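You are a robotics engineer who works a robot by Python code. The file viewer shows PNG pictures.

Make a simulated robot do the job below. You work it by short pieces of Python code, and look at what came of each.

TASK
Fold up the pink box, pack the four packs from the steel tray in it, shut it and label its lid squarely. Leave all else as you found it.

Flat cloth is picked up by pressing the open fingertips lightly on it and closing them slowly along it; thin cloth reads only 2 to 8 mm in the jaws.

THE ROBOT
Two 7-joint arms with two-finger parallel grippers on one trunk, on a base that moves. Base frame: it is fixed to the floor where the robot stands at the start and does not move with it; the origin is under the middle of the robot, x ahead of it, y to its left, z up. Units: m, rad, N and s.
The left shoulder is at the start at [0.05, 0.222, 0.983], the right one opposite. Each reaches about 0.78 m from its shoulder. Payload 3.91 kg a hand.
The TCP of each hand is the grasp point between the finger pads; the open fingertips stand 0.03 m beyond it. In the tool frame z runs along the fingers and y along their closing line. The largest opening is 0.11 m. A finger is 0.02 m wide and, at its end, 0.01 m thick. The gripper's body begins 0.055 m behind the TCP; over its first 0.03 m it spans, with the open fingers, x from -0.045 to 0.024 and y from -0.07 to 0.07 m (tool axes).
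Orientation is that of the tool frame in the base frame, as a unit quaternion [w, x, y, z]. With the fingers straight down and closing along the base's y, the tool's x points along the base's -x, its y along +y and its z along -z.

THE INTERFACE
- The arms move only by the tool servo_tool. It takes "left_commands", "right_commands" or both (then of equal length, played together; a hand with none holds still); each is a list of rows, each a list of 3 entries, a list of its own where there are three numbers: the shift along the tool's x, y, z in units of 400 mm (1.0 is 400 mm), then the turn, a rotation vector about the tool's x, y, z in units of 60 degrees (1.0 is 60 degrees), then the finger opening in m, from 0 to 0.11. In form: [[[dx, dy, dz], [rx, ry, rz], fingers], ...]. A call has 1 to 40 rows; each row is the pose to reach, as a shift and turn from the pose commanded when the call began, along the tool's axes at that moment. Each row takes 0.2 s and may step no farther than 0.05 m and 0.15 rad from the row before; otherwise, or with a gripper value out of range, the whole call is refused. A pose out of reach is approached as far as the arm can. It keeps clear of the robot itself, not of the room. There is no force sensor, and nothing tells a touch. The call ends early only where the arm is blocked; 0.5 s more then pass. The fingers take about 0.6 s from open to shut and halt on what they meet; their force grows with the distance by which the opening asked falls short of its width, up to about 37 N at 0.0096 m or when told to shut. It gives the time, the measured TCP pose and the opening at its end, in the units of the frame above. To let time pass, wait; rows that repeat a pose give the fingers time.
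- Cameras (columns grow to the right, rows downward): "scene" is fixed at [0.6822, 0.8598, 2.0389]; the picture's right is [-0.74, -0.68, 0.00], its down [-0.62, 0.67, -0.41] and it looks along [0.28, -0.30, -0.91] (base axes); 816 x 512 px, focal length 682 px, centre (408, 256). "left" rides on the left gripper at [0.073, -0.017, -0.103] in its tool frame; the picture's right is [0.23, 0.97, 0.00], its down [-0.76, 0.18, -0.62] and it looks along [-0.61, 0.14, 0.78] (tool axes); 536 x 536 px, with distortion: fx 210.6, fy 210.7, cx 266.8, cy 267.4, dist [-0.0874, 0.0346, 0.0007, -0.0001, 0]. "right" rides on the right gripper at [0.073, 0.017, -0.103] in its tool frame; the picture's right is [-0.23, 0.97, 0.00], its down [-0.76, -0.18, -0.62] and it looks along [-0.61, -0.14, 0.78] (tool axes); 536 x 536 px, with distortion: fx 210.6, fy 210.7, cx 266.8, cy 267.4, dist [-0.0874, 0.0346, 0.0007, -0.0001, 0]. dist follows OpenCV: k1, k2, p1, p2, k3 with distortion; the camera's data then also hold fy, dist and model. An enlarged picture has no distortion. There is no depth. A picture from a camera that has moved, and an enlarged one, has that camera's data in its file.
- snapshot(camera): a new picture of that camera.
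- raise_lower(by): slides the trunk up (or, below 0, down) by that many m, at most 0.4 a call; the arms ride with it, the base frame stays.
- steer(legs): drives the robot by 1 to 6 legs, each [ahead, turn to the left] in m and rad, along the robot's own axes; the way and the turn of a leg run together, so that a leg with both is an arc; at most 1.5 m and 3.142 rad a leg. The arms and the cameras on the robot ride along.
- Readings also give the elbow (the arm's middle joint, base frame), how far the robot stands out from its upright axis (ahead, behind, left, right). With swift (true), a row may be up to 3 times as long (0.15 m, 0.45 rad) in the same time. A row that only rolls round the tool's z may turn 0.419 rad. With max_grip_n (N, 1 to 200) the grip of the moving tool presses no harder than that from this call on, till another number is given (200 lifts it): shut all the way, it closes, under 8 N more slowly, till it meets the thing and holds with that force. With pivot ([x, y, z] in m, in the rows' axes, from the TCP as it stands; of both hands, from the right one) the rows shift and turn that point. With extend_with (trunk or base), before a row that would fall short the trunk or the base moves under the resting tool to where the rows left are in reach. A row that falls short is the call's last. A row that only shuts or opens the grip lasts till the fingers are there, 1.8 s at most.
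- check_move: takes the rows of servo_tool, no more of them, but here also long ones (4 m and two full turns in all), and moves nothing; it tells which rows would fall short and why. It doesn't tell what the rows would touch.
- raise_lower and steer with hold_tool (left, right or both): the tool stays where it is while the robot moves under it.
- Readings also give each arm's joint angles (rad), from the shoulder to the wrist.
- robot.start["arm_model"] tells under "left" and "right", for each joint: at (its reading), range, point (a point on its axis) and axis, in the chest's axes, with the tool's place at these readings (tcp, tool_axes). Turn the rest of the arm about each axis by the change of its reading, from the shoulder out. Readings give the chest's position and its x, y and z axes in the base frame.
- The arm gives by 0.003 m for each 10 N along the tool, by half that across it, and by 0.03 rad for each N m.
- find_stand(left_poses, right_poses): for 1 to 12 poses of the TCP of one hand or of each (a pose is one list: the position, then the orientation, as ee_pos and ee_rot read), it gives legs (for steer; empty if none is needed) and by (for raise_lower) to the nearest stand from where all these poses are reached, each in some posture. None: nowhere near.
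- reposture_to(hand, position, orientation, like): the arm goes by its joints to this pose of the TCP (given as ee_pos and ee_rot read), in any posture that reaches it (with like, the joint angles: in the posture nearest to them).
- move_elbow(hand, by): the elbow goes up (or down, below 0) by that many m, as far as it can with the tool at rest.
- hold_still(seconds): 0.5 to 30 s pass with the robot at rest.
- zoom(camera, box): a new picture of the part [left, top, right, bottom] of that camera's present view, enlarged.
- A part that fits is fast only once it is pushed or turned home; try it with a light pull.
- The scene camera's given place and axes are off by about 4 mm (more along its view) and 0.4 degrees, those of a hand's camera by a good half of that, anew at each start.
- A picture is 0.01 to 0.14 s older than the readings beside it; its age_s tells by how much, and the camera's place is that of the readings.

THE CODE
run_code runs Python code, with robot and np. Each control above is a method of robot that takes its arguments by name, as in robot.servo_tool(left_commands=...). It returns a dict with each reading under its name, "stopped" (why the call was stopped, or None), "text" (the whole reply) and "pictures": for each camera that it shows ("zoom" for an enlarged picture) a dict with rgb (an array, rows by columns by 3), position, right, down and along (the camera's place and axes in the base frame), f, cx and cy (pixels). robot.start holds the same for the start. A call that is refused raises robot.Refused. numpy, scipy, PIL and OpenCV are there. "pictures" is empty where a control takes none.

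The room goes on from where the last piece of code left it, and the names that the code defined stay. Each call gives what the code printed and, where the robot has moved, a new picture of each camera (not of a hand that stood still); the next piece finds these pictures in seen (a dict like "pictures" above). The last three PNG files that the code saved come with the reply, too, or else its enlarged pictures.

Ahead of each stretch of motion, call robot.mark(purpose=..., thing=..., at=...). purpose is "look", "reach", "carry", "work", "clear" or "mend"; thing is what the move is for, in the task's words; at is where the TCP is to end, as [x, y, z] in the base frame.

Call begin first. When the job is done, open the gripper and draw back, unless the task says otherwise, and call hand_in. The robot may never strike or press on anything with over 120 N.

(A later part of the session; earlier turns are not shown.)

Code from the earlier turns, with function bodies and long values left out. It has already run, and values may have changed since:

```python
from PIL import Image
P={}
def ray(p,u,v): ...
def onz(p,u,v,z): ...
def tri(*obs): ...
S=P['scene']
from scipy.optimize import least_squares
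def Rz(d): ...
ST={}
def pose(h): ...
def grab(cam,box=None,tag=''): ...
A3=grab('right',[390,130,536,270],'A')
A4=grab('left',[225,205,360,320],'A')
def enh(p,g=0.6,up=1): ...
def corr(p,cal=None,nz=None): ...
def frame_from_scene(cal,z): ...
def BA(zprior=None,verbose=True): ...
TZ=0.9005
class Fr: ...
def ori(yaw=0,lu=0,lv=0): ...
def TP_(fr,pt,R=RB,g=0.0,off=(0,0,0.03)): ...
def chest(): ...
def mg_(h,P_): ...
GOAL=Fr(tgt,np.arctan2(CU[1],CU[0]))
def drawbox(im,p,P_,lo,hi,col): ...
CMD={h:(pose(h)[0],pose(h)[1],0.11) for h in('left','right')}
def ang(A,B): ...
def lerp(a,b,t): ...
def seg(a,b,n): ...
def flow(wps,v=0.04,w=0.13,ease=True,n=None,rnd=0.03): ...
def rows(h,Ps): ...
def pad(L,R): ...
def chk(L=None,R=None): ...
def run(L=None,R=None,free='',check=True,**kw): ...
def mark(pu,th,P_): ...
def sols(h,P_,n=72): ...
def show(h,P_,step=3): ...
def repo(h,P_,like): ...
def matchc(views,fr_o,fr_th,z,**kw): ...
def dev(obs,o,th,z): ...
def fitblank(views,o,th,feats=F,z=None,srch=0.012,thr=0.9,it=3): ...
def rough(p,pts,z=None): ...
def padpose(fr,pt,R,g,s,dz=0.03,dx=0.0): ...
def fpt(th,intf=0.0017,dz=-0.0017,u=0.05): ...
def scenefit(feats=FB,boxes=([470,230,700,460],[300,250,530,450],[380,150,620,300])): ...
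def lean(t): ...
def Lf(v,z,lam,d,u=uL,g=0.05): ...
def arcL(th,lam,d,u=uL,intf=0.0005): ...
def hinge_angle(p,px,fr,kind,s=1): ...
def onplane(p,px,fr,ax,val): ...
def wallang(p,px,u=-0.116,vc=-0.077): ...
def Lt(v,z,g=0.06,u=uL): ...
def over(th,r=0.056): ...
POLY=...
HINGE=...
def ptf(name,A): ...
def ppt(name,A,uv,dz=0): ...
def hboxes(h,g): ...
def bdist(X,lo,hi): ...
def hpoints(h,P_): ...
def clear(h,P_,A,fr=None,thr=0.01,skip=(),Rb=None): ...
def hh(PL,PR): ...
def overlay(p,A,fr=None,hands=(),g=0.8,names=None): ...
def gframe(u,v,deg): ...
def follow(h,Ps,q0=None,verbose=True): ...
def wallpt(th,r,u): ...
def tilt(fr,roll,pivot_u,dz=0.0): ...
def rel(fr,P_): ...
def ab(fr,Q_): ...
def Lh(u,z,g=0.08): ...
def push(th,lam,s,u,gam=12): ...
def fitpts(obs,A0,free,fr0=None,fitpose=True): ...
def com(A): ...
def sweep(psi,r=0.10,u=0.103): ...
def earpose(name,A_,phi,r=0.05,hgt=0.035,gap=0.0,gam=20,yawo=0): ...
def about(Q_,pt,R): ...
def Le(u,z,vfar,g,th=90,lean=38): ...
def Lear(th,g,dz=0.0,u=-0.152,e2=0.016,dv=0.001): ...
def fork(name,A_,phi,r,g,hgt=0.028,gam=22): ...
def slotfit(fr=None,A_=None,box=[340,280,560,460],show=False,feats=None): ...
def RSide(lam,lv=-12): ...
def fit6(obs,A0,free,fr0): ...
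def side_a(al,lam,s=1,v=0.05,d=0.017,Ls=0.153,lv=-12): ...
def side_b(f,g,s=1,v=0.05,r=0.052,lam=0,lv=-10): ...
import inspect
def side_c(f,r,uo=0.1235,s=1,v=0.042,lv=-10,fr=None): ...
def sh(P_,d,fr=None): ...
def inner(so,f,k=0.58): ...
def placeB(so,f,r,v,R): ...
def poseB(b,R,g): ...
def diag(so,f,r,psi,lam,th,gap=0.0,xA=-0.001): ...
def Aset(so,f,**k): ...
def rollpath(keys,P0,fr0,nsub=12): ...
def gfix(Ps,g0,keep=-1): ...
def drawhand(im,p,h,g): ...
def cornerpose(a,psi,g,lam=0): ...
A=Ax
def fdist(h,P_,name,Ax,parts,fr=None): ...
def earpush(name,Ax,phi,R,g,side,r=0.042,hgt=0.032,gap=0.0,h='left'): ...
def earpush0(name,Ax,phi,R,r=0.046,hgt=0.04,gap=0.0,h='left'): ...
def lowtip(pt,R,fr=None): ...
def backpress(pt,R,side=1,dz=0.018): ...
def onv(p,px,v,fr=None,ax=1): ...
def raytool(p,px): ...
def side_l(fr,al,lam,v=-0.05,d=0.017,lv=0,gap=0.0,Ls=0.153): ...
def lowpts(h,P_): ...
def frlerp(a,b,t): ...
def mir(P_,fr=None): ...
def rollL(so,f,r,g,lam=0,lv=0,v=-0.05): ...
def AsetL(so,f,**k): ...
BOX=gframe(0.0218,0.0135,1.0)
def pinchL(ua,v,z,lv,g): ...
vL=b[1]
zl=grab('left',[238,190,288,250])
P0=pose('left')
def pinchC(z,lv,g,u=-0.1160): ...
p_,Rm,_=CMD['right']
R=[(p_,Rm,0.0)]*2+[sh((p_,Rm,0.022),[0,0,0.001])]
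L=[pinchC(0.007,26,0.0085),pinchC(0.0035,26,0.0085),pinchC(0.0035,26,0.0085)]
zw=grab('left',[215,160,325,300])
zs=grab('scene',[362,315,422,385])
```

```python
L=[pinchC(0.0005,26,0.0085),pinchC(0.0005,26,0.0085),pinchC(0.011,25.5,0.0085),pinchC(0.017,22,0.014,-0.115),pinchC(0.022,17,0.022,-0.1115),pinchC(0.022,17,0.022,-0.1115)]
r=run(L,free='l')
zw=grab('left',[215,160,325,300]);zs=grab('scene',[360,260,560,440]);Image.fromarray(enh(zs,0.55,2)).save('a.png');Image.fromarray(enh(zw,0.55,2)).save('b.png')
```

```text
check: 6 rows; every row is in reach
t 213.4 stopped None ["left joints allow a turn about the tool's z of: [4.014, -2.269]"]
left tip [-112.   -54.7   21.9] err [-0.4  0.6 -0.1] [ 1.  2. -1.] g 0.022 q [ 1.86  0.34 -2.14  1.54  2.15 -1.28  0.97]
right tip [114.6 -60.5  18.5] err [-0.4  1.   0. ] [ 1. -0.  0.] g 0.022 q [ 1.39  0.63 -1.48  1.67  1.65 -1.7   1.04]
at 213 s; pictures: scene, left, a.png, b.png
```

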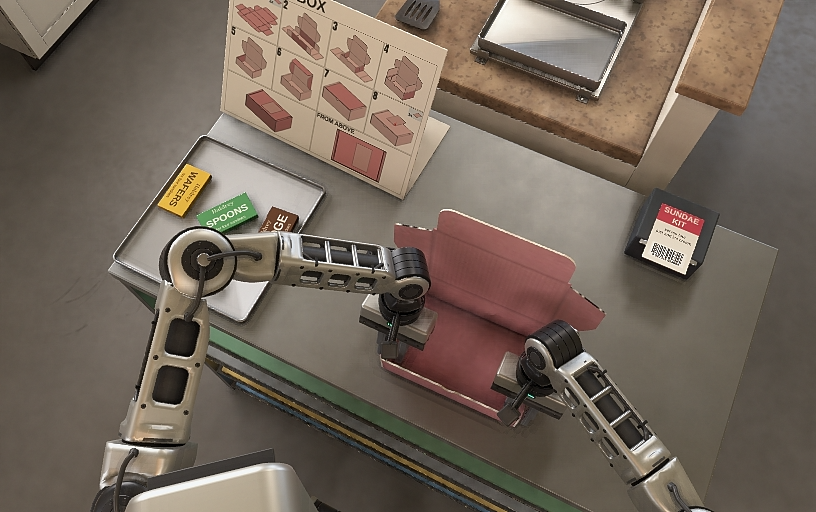

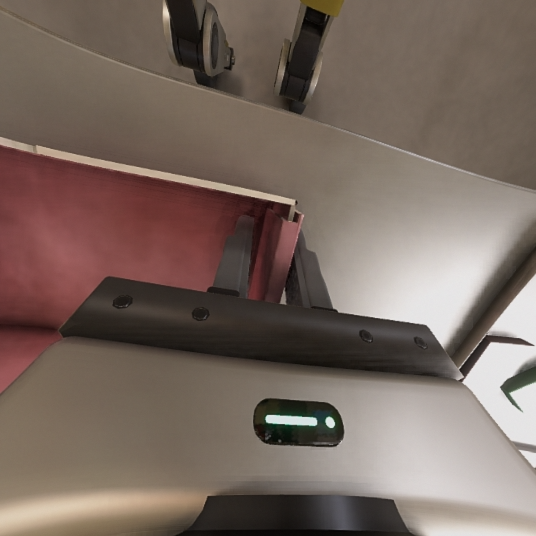

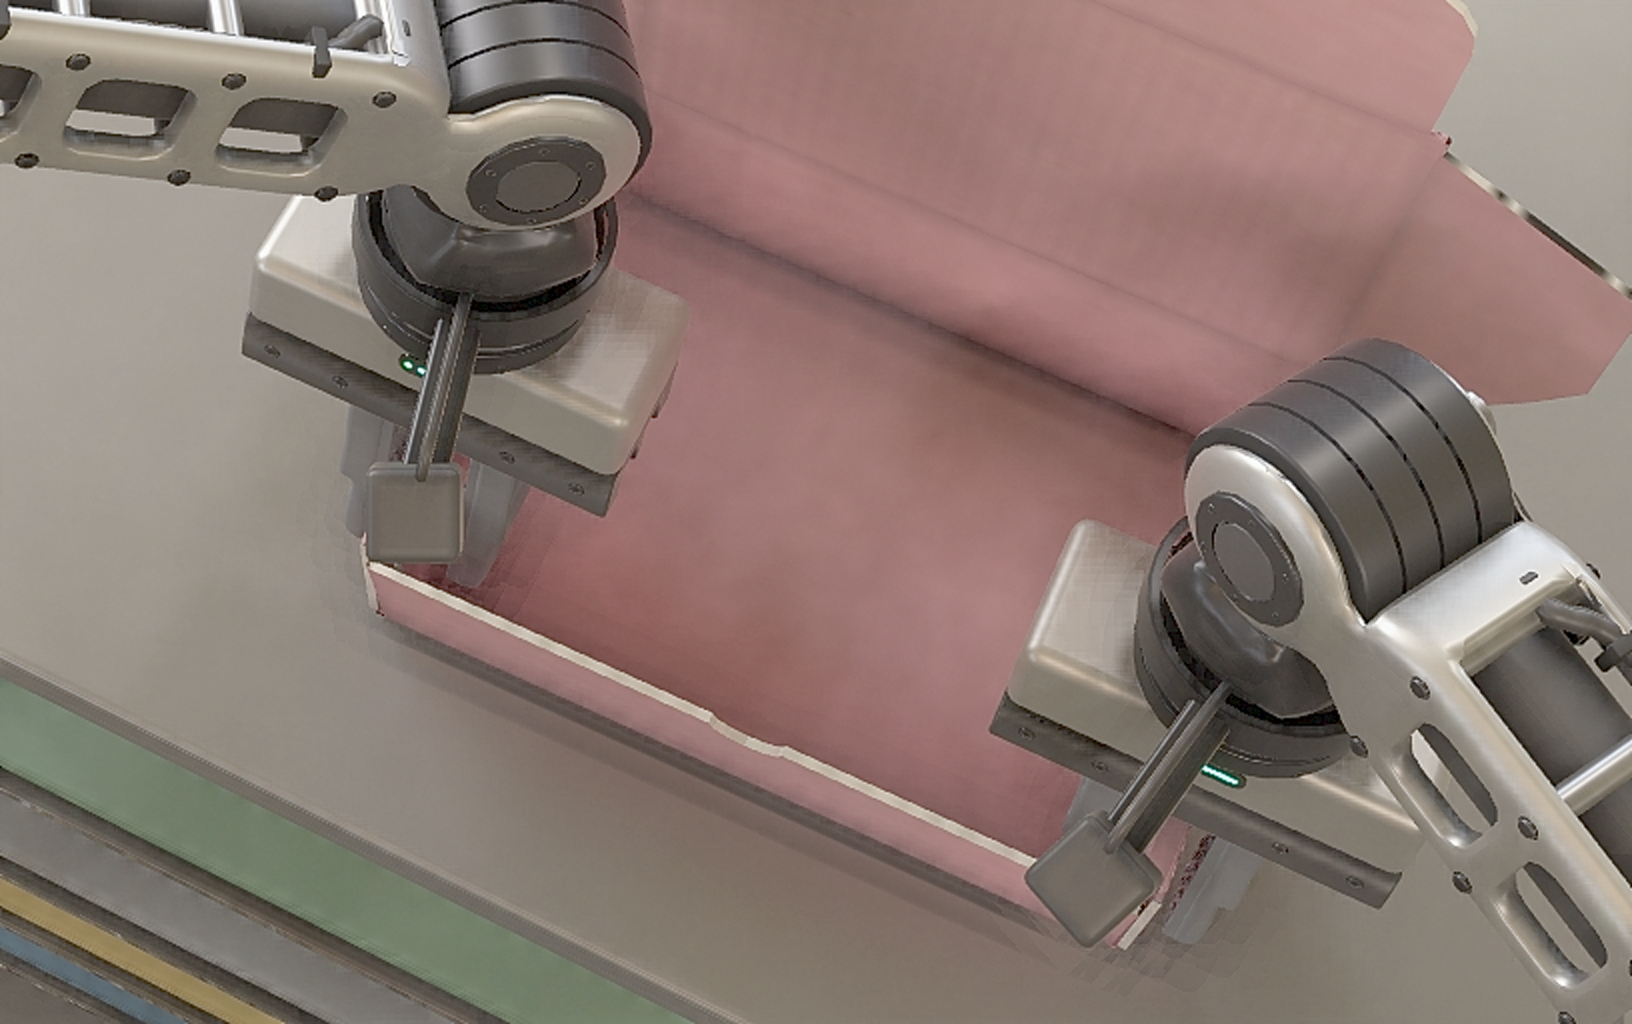

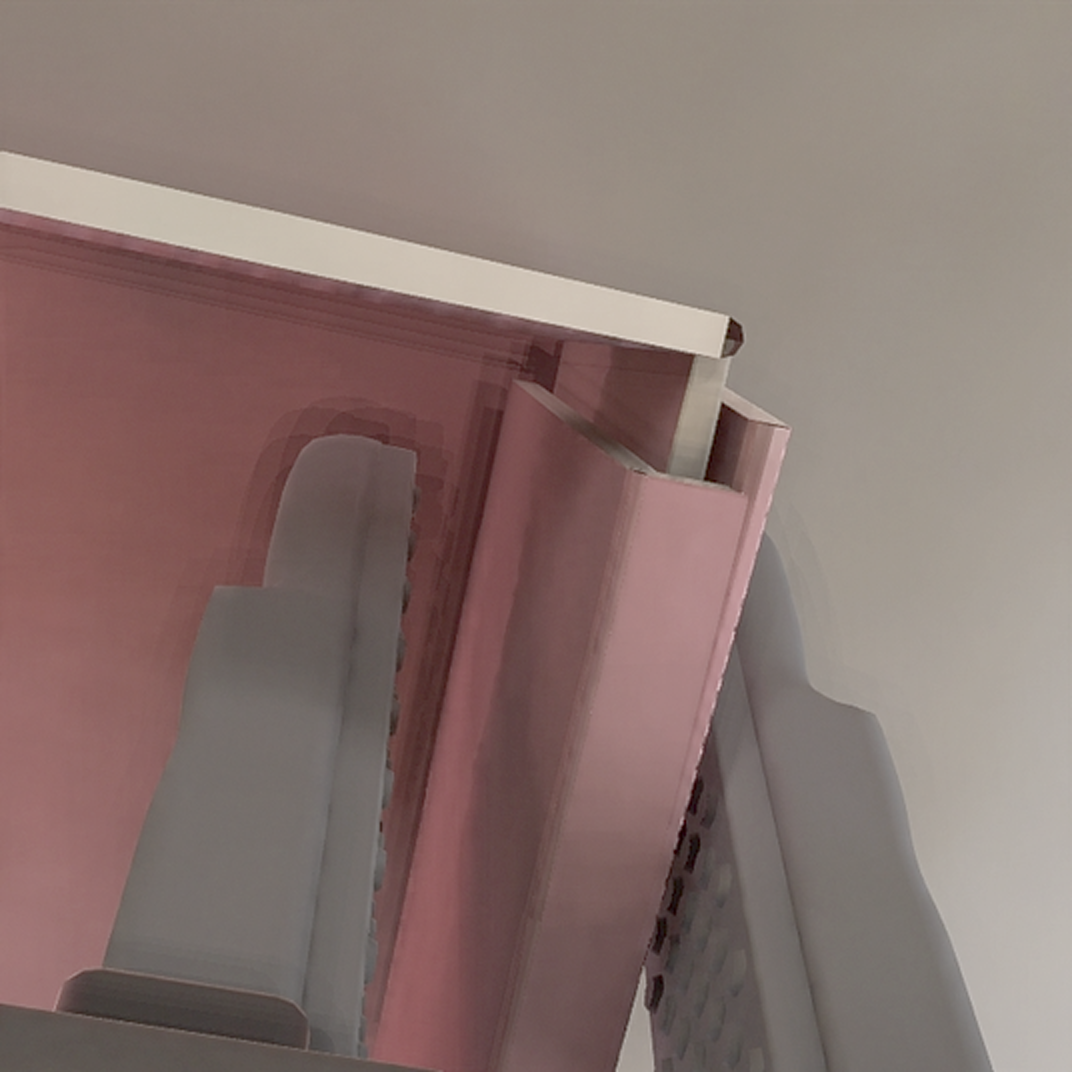

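```python
A.update(soL=90,spL=90,siL=90,efL=90,ebL=90,front=84.5,back=84.5)
zc=grab('scene',[215,0,450,205]);Image.fromarray(enh(zc,0.8,2)).save('a.png')
ZP=grab('scene',[145,155,315,265]);Image.fromarray(enh(ZP,0.8,2)).save('b.png')
ZL=grab('left',[436,280,536,440]);Image.fromarray(enh(ZL,1.2,2)).save('c.png')
for n in('A3','A4','A5','B2','S','P'):
    o=globals()[n];print(n,type(o),(list(o.keys())[:8] if isinstance(o,dict) else len(o)))
```

```text
A3 <class 'dict'> ['position', 'right', 'down', 'along', 'f', 'cx', 'cy', 'age_s']
A4 <class 'dict'> ['position', 'right', 'down', 'along', 'f', 'cx', 'cy', 'age_s']
A5 <class 'dict'> ['position', 'right', 'down', 'along', 'f', 'cx', 'cy', 'age_s']
B2 <class 'dict'> ['position', 'right', 'down', 'along', 'f', 'cx', 'cy', 'age_s']
S <class 'dict'> ['position', 'right', 'down', 'along', 'f', 'cx', 'cy', 'age_s']
P <class 'dict'> ['scene', 'left', 'right']
at 213 s; pictures: a.png, b.png, c.png
```

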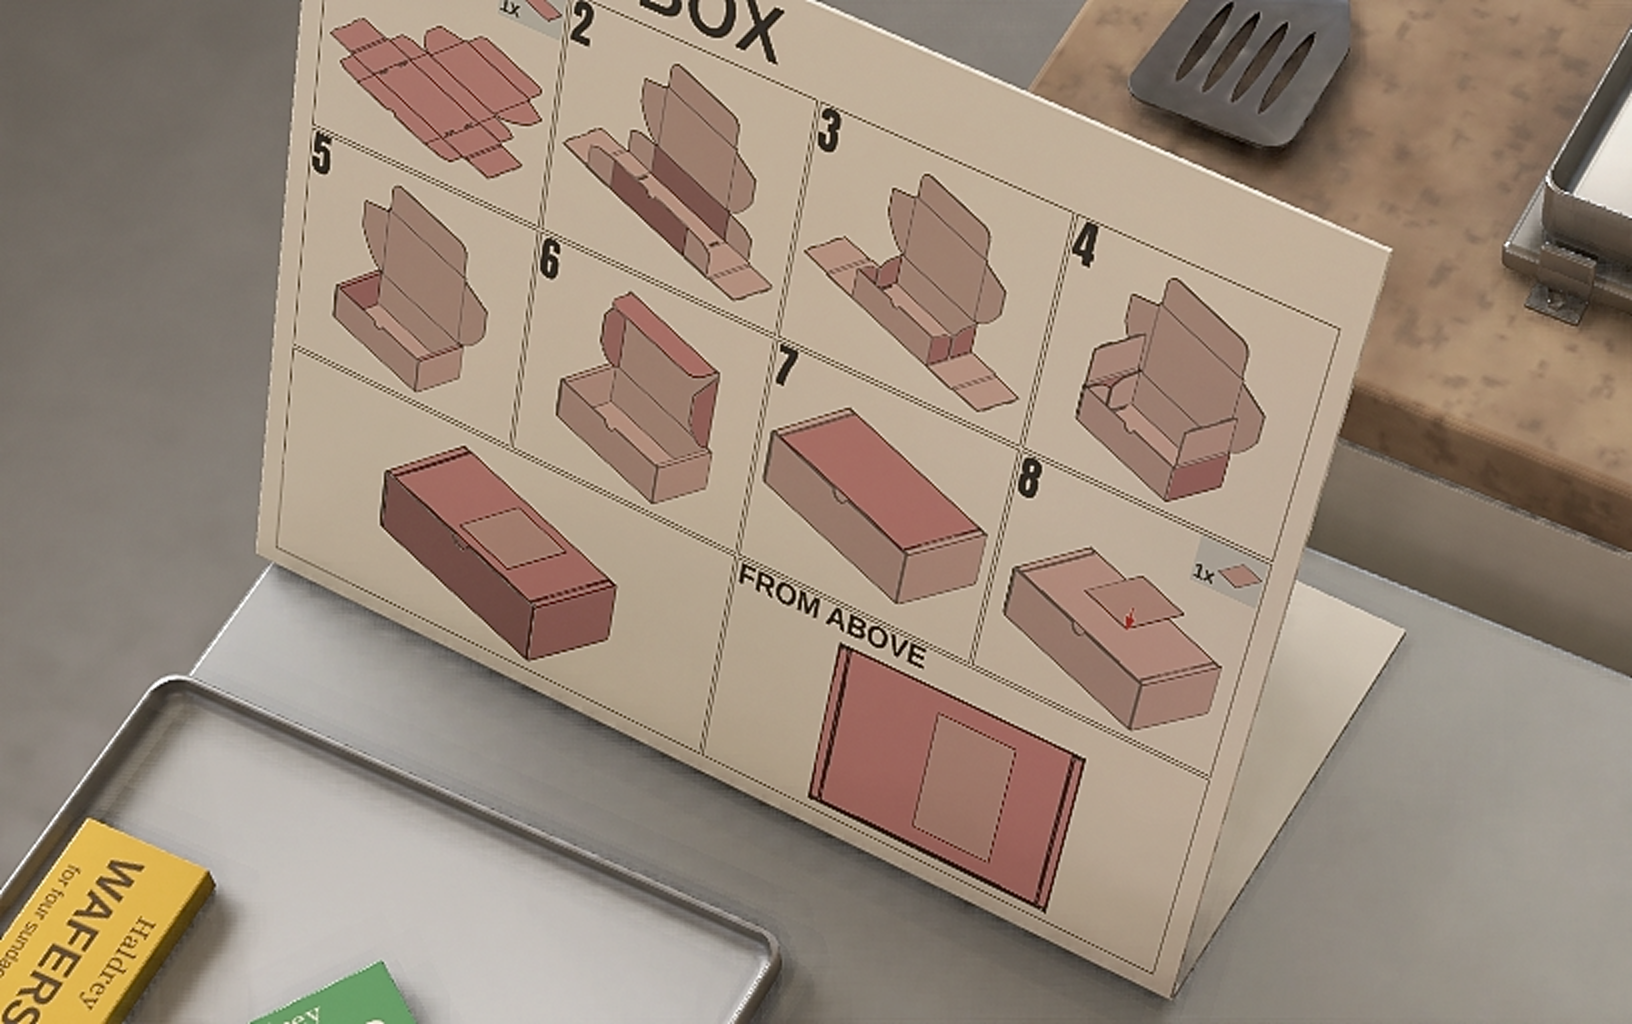

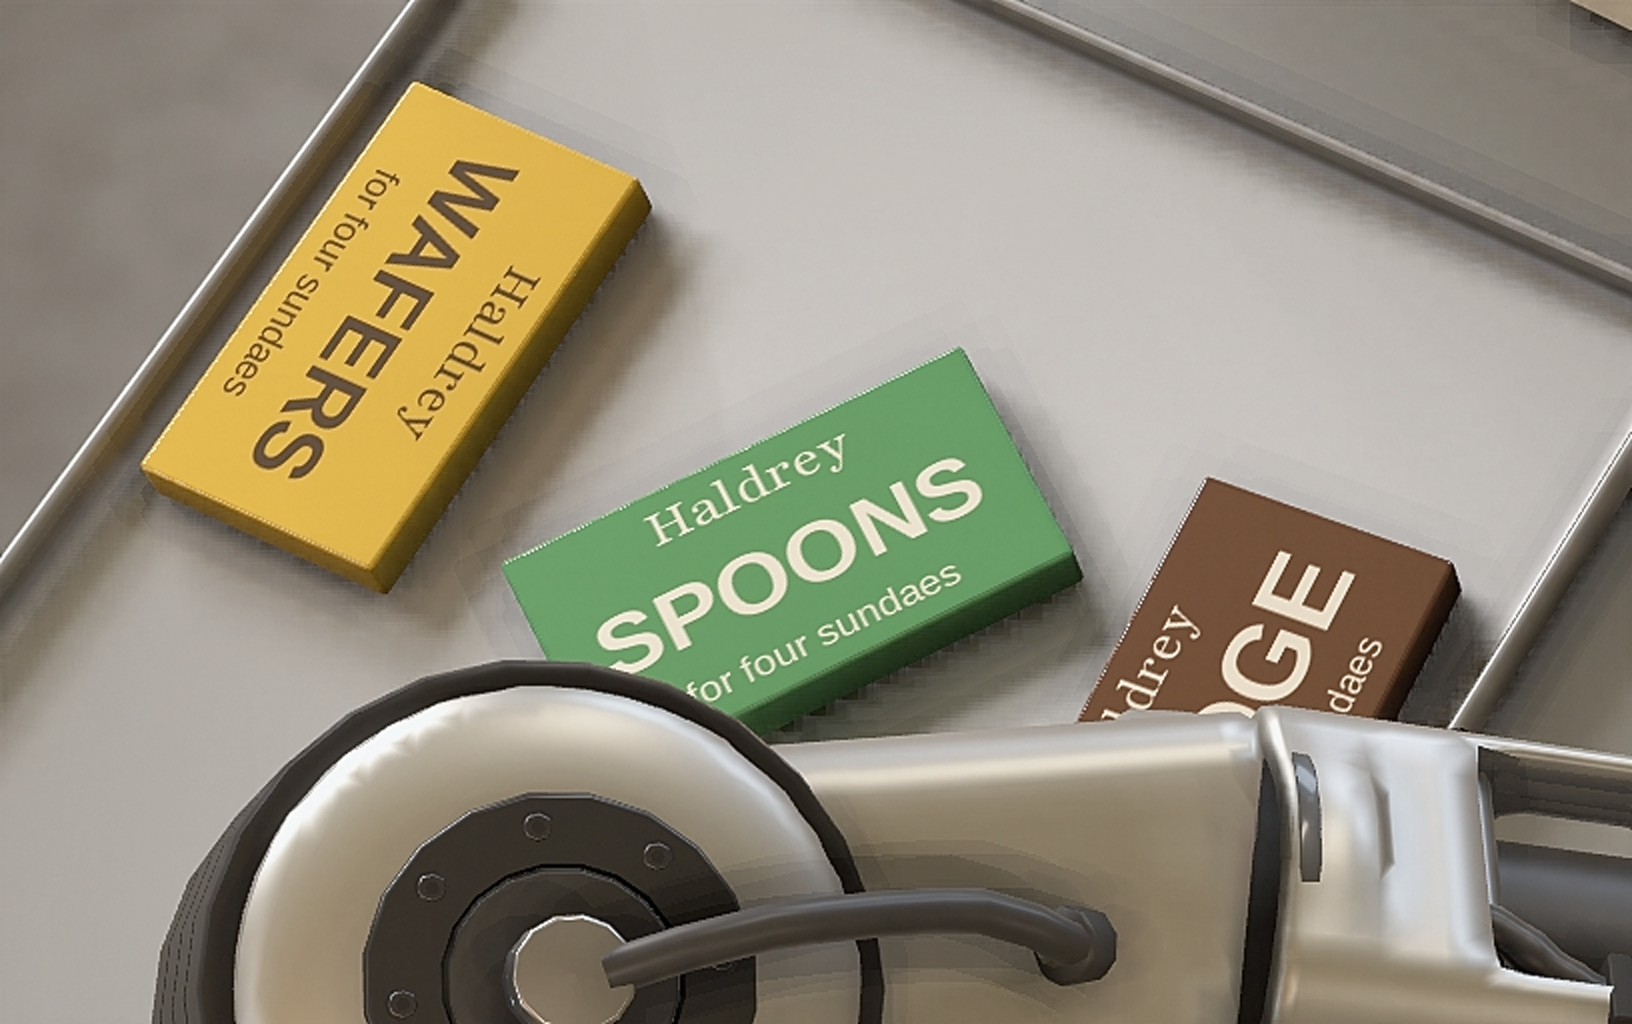

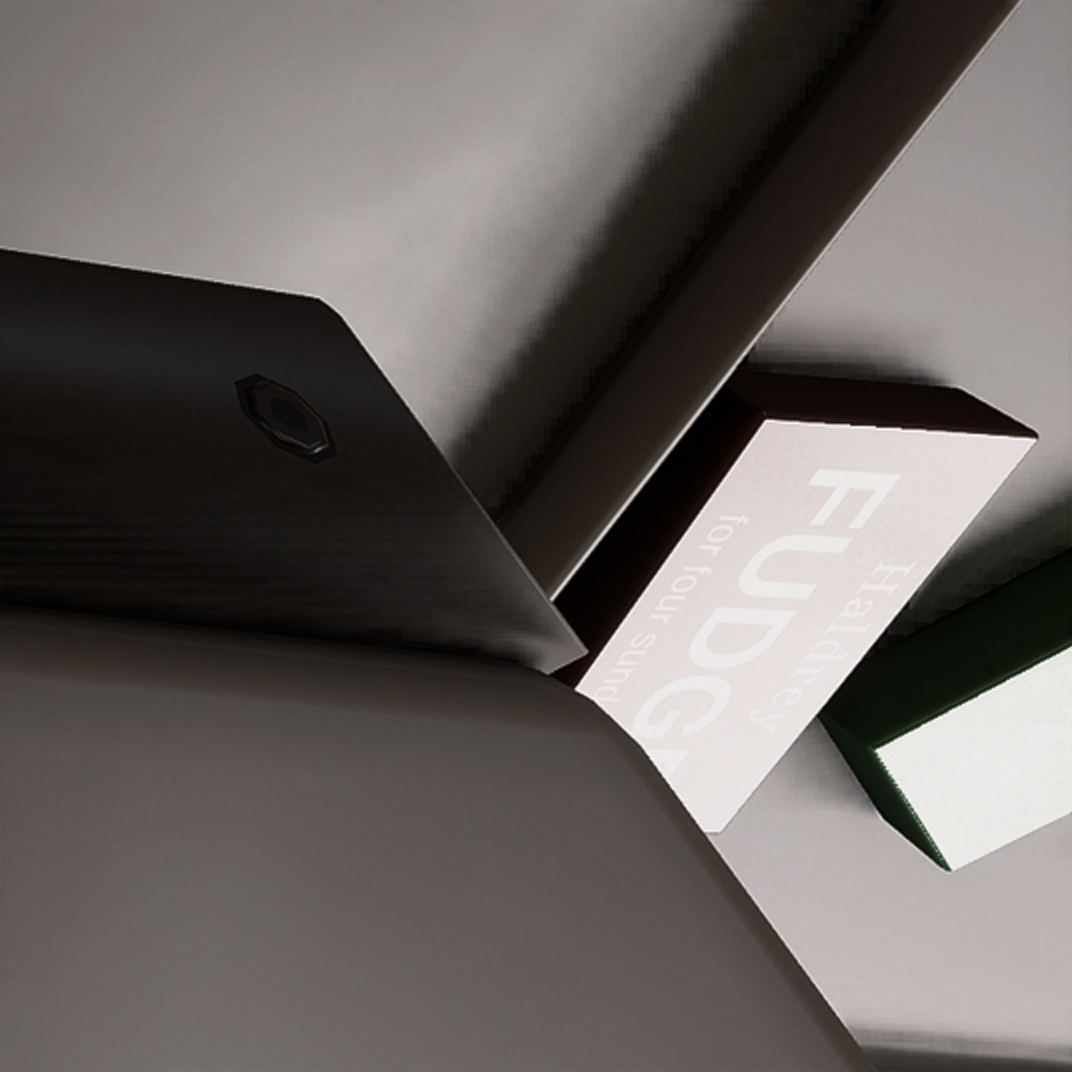

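```python
for n in('A3','A4'):
    o=globals()[n];print(n,o.get('cam'),o['rgb'].shape,GOAL.l(np.array(o['position'])).round(3),o['f'])
Image.fromarray(enh(A3,0.8,2)).save('a.png');Image.fromarray(enh(A4,0.8,2)).save('b.png')
print(S['rgb'].shape,S['f'],P['scene']['rgb'].shape)
for k,v in globals().copy().items():
    if isinstance(v,list) and v and isinstance(v[0],dict) and 'rgb' in v[0]: print(k,len(v),[round(p['f']) for p in v][:12])
    if isinstance(v,dict) and 'rgb' in v: print(k,v.get('cam'),round(v['f']),end=' | ')
```

```text
A3 right (536, 536, 3) [-0.049 -0.292  0.533] 726.1
A4 left (536, 536, 3) [-0.339 -0.332  0.499] 819.5
(512, 816, 3) 682.0 (512, 816, 3)
zr right 562 | zl left 1850 | zr2 None 391 | zs1 None 2328 | zs2 None 2328 | zr3 right 855 | o left 820 | T0 12 [4092, 4092, 4092, 4092, 4092, 4092, 4092, 4092, 4092, 4092, 4092, 4092]
za left 358 | zb None 2324 | zc scene 1704 | S None 682 | p left 788 | A1 right 606 | A3 right 726 | A4 left 820 | A5 left 1565 | B2 left 534 | FL1 left 2365 | FL2 left 2404 | FR1 right 2412 | FR2 right 2349 | zt left 1860 | z1 right 1525 | z2 right 852 | z_ scene 1838 | pl left 211 | C1 left 357 | C2 right 279 | C3 left 384 | C4 left 369 | C5 right 556 | C6 right 689 | S1 scene 682 | SD 3 [1518, 1746, 2319]
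D1 right 327 | D2 right 1554 | D3 left 321 | c1 right 327 | SE 3 [1518, 1746, 2319]
E1 right 357 | G1 right 1982 | H1 right 269 | zz left 599 | zs scene 1940 | Z1 scene 2686 | Z2 left 719 | Z3 scene 1343 | pr right 211 | ps scene 682 | pz scene 2494 | z3 scene 6236 | zf left 1714 | zw left 788 | ZP scene 3175 | ZL left 668 |
at 213 s; pictures: a.png, b.png
```

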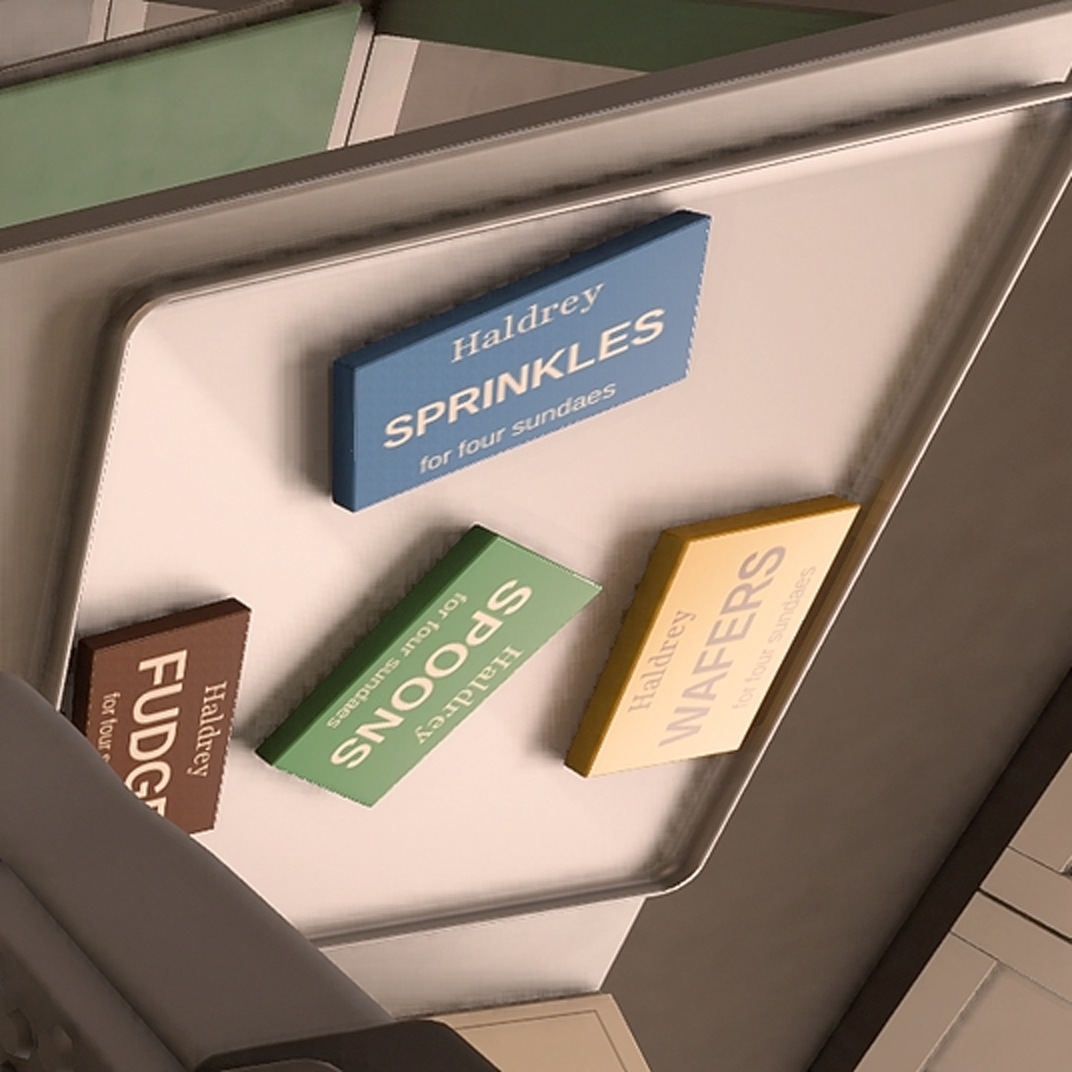

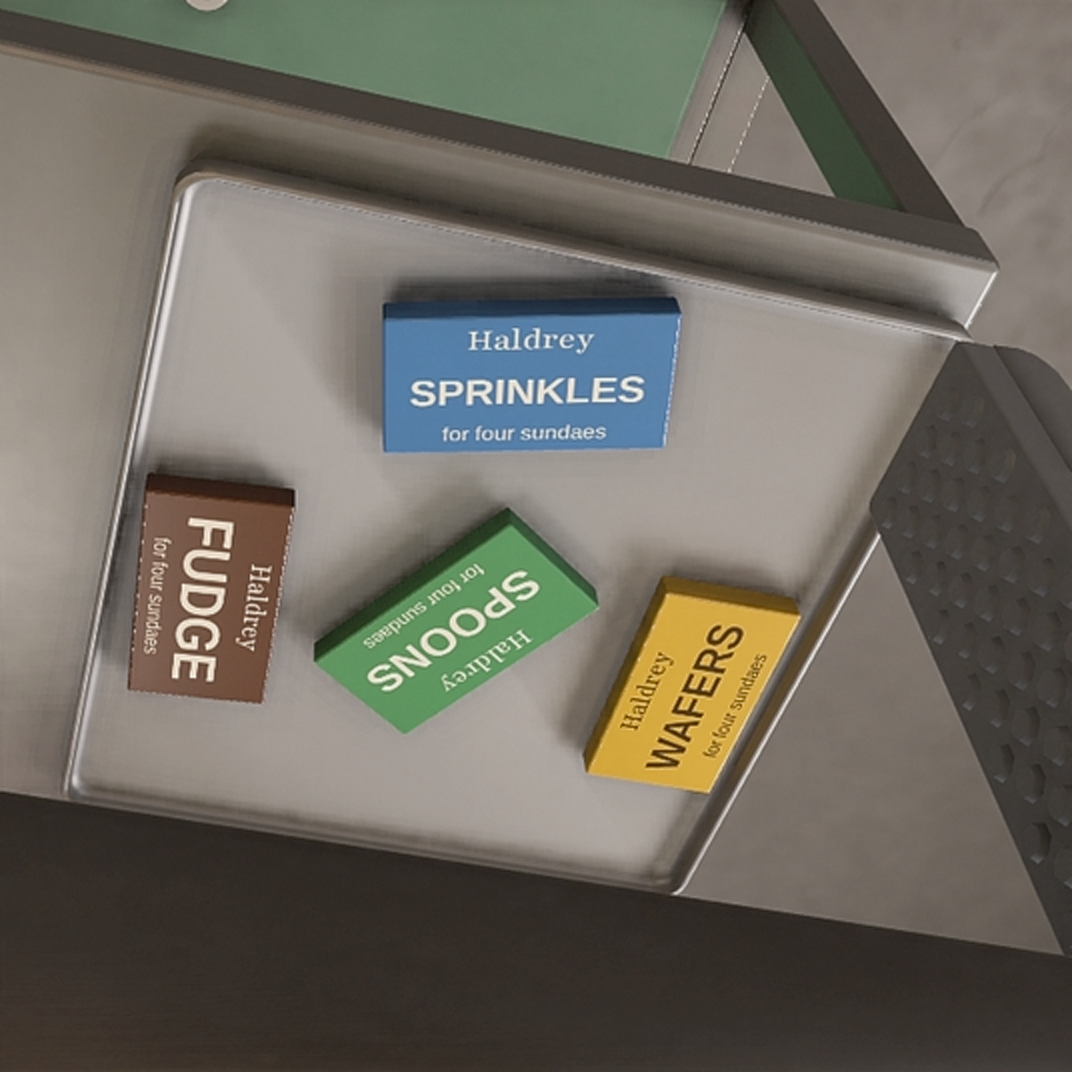

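```python
CN={'TL':(-1,1),'TR':(1,1),'BR':(1,-1),'BL':(-1,-1)}
def O_(pic,name,**k): return [(pic,name,c[:2],0 if c.endswith('b') else 1,(px[0]/2,px[1]/2)) for c,px in k.items()]
PO=O_(A4,'SPRINKLES',TL=(385,318),TR=(681,316),BR=(666,449),BL=(384,451),TLb=(384,303),TRb=(676,298))+O_(A4,'FUDGE',TL=(294,504),TR=(263,703),BR=(128,690),BL=(146,490),TLb=(294,489),BLb=(149,474))+\
O_(A4,'SPOONS',TL=(598,606),TR=(405,733),BR=(315,662),BL=(510,528),BLb=(508,509),BRb=(315,645))+O_(A4,'WAFERS',TL=(587,773),TR=(669,595),BR=(800,614),BL=(708,792),TRb=(664,577),BRb=(795,599))+\
O_(A3,'SPRINKLES',TL=(355,367),TR=(711,217),BR=(688,377),BL=(354,511),TLb=(334,361),BLb=(334,501),TRb=(684,211))+O_(A3,'FUDGE',TL=(251,610),TR=(213,828),BL=(92,647),TLb=(234,598),BLb=(77,637))+\
O_(A3,'SPOONS',TL=(601,587),TR=(372,806),BR=(271,765),BL=(496,533),BLb=(477,526),BRb=(255,752))+O_(A3,'WAFERS',TL=(587,777),TR=(685,538),BR=(859,503),BL=(738,750),TLb=(565,765),TRb=(664,529))+\
O_(ZP,'WAFERS',TL=(638,179),TR=(374,571),BR=(143,466),BL=(416,82),TLb=(651,206),TRb=(386,594))+O_(ZP,'SPOONS',TL=(503,564),TR=(960,348),BR=(1074,549),BRb=(1083,578))+O_(ZP,'FUDGE',TR=(1209,478),BR=(1453,563),BRb=(1461,592))+\
O_(ZL,'FUDGE',BL=(765,419),TL=(1037,437),TR=(720,832),TLb=(958,388))+O_(ZL,'SPOONS',BR=(875,750),TR=(952,871),BRb=(822,717))
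NM=['FUDGE','SPOONS','SPRINKLES','WAFERS']
def pcorner(x,dims,c,top):
    sx,sy=CN[c];return GOAL.w(np.r_[x[:2],0]+Rz(x[2])@[sx*dims[0]/2,sy*dims[1]/2,0]+[0,0,dims[3]+top*dims[2]])
def resP(x):
    r=[]
    for pic,n,c,top,px in PO:
        i=NM.index(n);X=pcorner(x[4+3*i:7+3*i],x[:4],c,top);o,d=ray(corr(pic),*px);r+=list(((X-o)-d*((X-o)@d))*1000)
    return np.array(r)
s=least_squares(resP,[.1,.057,.02,.002,-.39,.08,90,-.49,.07,50,-.48,-.03,190,-.59,.08,-90],x_scale=[.001]*4+[.001,.001,1]*4,loss='soft_l1')
DIM=s.x[:4];PK={n:s.x[4+3*i:7+3*i] for i,n in enumerate(NM)};print(DIM.round(4),{n:v.round(4) for n,v in PK.items()})
e=s.fun.reshape(-1,3)
for pic,nm in((A4,'A4'),(A3,'A3'),(ZP,'ZP'),(ZL,'ZL')):
    m=np.array([o[0] is pic for o in PO]);print(nm,(e[m].mean(0)@GOAL.R).round(1),np.linalg.norm(e[m],axis=1).round(1))
# tray rim corners
for pa,pb in [((185,183),(145,305)),((680,892),(690,885))]:
    print(GOAL.l(onz(corr(A4),pa[0]/2,pa[1]/2,TZ+0.018)).round(3))
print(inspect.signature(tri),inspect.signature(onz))
```

```text
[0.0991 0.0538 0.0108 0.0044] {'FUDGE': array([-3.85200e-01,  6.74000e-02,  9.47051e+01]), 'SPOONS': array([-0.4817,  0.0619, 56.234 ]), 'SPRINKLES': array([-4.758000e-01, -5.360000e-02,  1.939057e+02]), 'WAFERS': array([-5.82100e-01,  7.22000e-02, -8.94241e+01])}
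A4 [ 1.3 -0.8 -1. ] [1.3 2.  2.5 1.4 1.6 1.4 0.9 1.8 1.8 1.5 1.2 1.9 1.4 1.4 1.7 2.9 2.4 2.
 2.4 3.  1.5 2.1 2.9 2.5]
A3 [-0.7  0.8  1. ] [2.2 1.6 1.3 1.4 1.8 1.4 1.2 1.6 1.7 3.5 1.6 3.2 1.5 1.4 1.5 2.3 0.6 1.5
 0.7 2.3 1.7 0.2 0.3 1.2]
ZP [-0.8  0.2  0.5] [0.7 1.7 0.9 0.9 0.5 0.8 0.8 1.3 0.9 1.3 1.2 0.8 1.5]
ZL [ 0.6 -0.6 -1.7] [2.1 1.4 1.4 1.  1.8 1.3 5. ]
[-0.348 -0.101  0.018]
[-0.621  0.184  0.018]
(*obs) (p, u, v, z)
at 213 s; pictures: none, as the robot has not moved
```

```python
def Alid(lam,phi,tau=0,back=None,**k):
    """lam: lid angle forward of vertical"""
    b=back if back is not None else min(90,84.5+max(0,lam+6))
    Ax=dict(A);Ax.update(back=b,lid=lam+90-b,dfL=phi,dfR=phi,tuck=tau);Ax.update(k);return Ax
def flapgrip(s,Ax,g,fr=None,d=0.036,sl=0.108,beta=14):
    """hand forks dust flap s (+1 right); tip at depth d, sl along the lid; leans beta toward the flap's free edge"""
    name='dfR' if s>0 else 'dfL';Rp,_=ptf(name,Ax);c=ppt(name,Ax,(s*(0.108+d),0.15+sl))
    e=Rp@[s,0,0];up=Rp@[0,1,0];b=np.radians(beta);z=-(up*np.cos(b)+e*np.sin(b));x=e*np.cos(b)-up*np.sin(b)
    return TP_(fr or BOX,c,np.stack([x,np.cross(z,x),z],1),g)
for fr in(BOX,gframe(0.0,0.014,0),gframe(0.0,0.05,0),gframe(0.0,0.08,0)):
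    print(GOAL.l(fr.o).round(3))
    for lam,phi in((-6,0),(-6,45),(-6,92),(15,92),(30,92),(42,92)):
        Ax=Alid(lam,phi);PL=flapgrip(-1,Ax,0.004,fr);PR=flapgrip(1,Ax,0.004,fr)
        print(lam,phi,round(mg_('left',PL),2),round(mg_('right',PR),2),hh(PL,PR),clear('right',PR,Ax,fr,thr=0.012,skip=('dfR',)) if fr is BOX else '')
```

```text
[0.022 0.013 0.   ]
-6 0 0.48 0.43 244 []
-6 45 0.63 0.6 184 []
-6 92 0.59 0.56 97 ['tuck/motor:12']
15 92 0.56 0.49 97 ['tuck/motor:12']
30 92 0.28 0.19 97 ['tuck/motor:12']
42 92 0.14 0.04 97 ['tuck/motor:12']
[0.    0.014 0.   ]
-6 0 0.46 0.46 244 
-6 45 0.59 0.6 184 
-6 92 0.57 0.59 97 
15 92 0.54 0.51 97 
30 92 0.25 0.22 97 
42 92 0.1 0.07 97 
[-0.    0.05  0.  ]
-6 0 0.33 0.34 244 
-6 45 0.58 0.58 184 
-6 92 0.56 0.56 97 
15 92 0.68 0.66 97 
30 92 0.37 0.35 97 
42 92 0.22 0.19 97 
[0.   0.08 0.  ]
-6 0 -1 -1 244 
-6 45 0.55 0.54 184 
-6 92 0.55 0.54 97 
15 92 0.69 0.7 97 
30 92 0.49 0.46 97 
42 92 0.32 0.3 97
at 213 s; pictures: none, as the robot has not moved
```

```python
import inspect
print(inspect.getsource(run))
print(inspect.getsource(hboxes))
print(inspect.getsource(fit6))
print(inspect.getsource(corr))
print(HINGE);print(POLY)
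s0=grab('scene');Image.fromarray(enh(s0,0.8,2)).save('s0.png')
l0=grab('left');r0=grab('right')
Image.fromarray(np.hstack([overlay(l0,A),overlay(r0,A)])).save('lr.png')
print(ST)
```

```text
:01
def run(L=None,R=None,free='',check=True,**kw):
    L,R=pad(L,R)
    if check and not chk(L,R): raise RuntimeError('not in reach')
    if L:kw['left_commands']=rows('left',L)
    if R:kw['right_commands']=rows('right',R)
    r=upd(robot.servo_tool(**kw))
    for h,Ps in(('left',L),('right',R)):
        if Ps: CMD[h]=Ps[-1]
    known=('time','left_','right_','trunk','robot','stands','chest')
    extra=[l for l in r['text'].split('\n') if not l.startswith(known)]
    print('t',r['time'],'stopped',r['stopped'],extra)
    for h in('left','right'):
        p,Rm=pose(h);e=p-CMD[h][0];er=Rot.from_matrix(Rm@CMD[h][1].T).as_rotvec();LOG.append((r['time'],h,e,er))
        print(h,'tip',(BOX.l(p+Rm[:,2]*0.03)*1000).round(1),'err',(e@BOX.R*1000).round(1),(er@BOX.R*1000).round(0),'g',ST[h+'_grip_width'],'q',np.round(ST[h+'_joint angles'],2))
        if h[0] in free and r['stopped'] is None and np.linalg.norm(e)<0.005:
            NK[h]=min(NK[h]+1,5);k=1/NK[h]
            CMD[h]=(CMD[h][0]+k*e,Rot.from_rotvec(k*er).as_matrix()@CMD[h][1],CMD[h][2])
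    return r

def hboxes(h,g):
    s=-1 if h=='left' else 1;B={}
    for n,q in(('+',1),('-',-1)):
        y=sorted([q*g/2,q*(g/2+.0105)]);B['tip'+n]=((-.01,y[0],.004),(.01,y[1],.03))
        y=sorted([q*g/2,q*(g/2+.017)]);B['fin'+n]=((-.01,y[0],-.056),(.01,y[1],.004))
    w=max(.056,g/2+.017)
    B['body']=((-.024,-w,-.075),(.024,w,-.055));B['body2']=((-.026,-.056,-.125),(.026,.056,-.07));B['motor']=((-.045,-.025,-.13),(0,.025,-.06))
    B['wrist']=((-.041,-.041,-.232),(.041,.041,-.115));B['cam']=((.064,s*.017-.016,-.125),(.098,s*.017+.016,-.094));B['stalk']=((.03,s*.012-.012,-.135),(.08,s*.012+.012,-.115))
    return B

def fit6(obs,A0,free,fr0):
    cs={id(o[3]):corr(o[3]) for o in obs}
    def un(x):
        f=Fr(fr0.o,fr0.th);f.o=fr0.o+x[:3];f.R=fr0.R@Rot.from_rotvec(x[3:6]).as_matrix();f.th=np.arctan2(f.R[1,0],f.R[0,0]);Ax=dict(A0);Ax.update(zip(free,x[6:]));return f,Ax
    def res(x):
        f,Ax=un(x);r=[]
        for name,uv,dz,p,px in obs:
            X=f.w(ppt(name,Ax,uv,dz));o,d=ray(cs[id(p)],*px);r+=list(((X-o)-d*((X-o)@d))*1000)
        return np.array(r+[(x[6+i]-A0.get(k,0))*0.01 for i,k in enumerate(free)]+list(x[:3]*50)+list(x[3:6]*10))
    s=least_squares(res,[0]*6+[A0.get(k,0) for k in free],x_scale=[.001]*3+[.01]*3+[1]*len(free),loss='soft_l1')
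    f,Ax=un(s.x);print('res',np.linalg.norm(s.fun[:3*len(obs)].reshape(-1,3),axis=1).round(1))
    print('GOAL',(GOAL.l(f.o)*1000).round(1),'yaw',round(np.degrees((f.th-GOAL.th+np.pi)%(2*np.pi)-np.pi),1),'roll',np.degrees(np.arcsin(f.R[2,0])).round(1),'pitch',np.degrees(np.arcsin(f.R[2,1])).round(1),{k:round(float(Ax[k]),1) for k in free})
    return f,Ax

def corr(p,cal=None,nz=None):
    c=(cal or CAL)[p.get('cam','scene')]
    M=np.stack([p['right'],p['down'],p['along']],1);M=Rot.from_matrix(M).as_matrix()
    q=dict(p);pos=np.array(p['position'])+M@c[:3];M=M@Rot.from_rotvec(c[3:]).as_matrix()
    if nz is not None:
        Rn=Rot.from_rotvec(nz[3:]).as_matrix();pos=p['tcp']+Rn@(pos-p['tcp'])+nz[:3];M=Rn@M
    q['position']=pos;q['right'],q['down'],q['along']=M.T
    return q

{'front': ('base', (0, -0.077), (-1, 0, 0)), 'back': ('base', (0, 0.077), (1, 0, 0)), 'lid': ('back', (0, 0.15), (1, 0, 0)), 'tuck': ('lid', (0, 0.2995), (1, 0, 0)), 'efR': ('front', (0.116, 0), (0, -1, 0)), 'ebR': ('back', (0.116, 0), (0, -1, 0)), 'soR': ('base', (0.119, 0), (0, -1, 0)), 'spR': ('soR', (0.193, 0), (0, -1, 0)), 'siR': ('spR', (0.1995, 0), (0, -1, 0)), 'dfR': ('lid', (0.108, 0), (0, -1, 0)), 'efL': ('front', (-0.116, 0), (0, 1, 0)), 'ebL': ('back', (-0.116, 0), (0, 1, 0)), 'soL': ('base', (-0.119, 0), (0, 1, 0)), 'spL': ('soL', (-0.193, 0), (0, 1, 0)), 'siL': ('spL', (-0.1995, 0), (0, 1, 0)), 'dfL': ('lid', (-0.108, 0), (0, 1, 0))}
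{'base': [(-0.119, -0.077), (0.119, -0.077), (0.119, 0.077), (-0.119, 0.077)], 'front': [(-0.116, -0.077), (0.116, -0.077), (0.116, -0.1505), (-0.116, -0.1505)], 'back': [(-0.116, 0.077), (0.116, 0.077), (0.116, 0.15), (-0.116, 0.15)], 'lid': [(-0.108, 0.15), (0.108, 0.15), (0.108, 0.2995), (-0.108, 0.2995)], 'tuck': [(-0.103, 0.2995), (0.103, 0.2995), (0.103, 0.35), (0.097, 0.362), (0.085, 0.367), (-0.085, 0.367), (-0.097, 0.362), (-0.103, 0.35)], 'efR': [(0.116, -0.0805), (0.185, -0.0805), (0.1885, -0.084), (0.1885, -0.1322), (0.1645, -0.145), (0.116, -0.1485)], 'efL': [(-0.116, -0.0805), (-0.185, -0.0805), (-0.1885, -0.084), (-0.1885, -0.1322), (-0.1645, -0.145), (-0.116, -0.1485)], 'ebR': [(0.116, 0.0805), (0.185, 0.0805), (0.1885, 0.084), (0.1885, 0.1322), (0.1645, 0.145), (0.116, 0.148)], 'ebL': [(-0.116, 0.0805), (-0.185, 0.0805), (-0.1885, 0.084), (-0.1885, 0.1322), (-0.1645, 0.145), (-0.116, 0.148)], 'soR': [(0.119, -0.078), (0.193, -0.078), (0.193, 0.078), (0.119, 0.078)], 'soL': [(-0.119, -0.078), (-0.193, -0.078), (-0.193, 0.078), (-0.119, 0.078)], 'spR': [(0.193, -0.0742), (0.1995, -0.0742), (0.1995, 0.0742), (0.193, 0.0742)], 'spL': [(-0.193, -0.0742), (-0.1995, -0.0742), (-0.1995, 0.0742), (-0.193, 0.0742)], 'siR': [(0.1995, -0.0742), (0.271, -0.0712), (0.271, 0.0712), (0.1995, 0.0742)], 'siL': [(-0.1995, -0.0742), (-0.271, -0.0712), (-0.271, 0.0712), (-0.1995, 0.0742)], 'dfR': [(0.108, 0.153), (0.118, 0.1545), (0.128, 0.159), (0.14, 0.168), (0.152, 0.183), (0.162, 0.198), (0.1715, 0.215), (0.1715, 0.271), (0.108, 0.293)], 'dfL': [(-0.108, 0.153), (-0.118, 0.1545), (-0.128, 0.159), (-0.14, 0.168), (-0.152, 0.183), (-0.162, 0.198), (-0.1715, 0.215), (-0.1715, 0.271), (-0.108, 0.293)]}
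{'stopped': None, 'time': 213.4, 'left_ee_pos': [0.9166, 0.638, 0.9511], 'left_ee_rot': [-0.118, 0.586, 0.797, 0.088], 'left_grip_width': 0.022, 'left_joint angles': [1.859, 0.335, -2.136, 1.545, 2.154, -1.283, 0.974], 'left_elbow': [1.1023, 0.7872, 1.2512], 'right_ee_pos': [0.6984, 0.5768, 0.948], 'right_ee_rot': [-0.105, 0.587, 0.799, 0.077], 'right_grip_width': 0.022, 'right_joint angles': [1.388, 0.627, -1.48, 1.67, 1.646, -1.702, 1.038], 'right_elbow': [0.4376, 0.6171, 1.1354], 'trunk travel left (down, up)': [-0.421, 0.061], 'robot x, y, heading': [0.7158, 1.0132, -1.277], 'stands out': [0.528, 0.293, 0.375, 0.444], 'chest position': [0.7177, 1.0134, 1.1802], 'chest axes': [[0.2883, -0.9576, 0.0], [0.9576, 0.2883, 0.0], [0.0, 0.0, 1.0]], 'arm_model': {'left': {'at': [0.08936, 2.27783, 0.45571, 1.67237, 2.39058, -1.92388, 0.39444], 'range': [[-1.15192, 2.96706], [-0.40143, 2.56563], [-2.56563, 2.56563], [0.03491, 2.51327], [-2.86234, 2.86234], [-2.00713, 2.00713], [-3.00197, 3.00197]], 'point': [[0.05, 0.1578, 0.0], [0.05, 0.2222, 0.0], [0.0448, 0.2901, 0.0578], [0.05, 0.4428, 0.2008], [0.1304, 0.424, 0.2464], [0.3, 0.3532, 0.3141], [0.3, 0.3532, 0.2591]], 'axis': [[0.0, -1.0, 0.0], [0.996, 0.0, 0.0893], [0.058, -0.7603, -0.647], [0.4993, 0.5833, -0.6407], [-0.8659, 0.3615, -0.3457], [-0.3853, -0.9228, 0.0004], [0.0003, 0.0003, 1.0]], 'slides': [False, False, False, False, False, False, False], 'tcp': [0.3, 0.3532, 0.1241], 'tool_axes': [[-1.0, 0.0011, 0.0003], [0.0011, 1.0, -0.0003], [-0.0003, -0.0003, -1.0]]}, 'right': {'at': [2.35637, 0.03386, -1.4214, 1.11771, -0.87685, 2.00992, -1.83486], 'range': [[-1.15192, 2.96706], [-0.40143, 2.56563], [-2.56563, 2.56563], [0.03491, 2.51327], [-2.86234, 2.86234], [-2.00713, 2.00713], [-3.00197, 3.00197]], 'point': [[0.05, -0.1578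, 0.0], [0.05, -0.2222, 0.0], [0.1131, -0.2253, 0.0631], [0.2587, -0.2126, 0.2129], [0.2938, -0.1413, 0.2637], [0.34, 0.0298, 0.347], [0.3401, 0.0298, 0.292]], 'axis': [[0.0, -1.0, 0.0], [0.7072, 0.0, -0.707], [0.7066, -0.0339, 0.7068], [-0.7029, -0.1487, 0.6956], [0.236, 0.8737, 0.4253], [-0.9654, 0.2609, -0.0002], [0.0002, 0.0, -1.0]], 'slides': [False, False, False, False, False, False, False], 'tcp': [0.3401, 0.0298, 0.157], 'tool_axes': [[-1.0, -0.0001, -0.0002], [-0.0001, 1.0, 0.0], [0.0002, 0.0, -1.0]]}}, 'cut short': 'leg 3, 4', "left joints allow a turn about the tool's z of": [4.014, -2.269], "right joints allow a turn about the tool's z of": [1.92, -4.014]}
at 213 s; pictures: s0.png, lr.png
```

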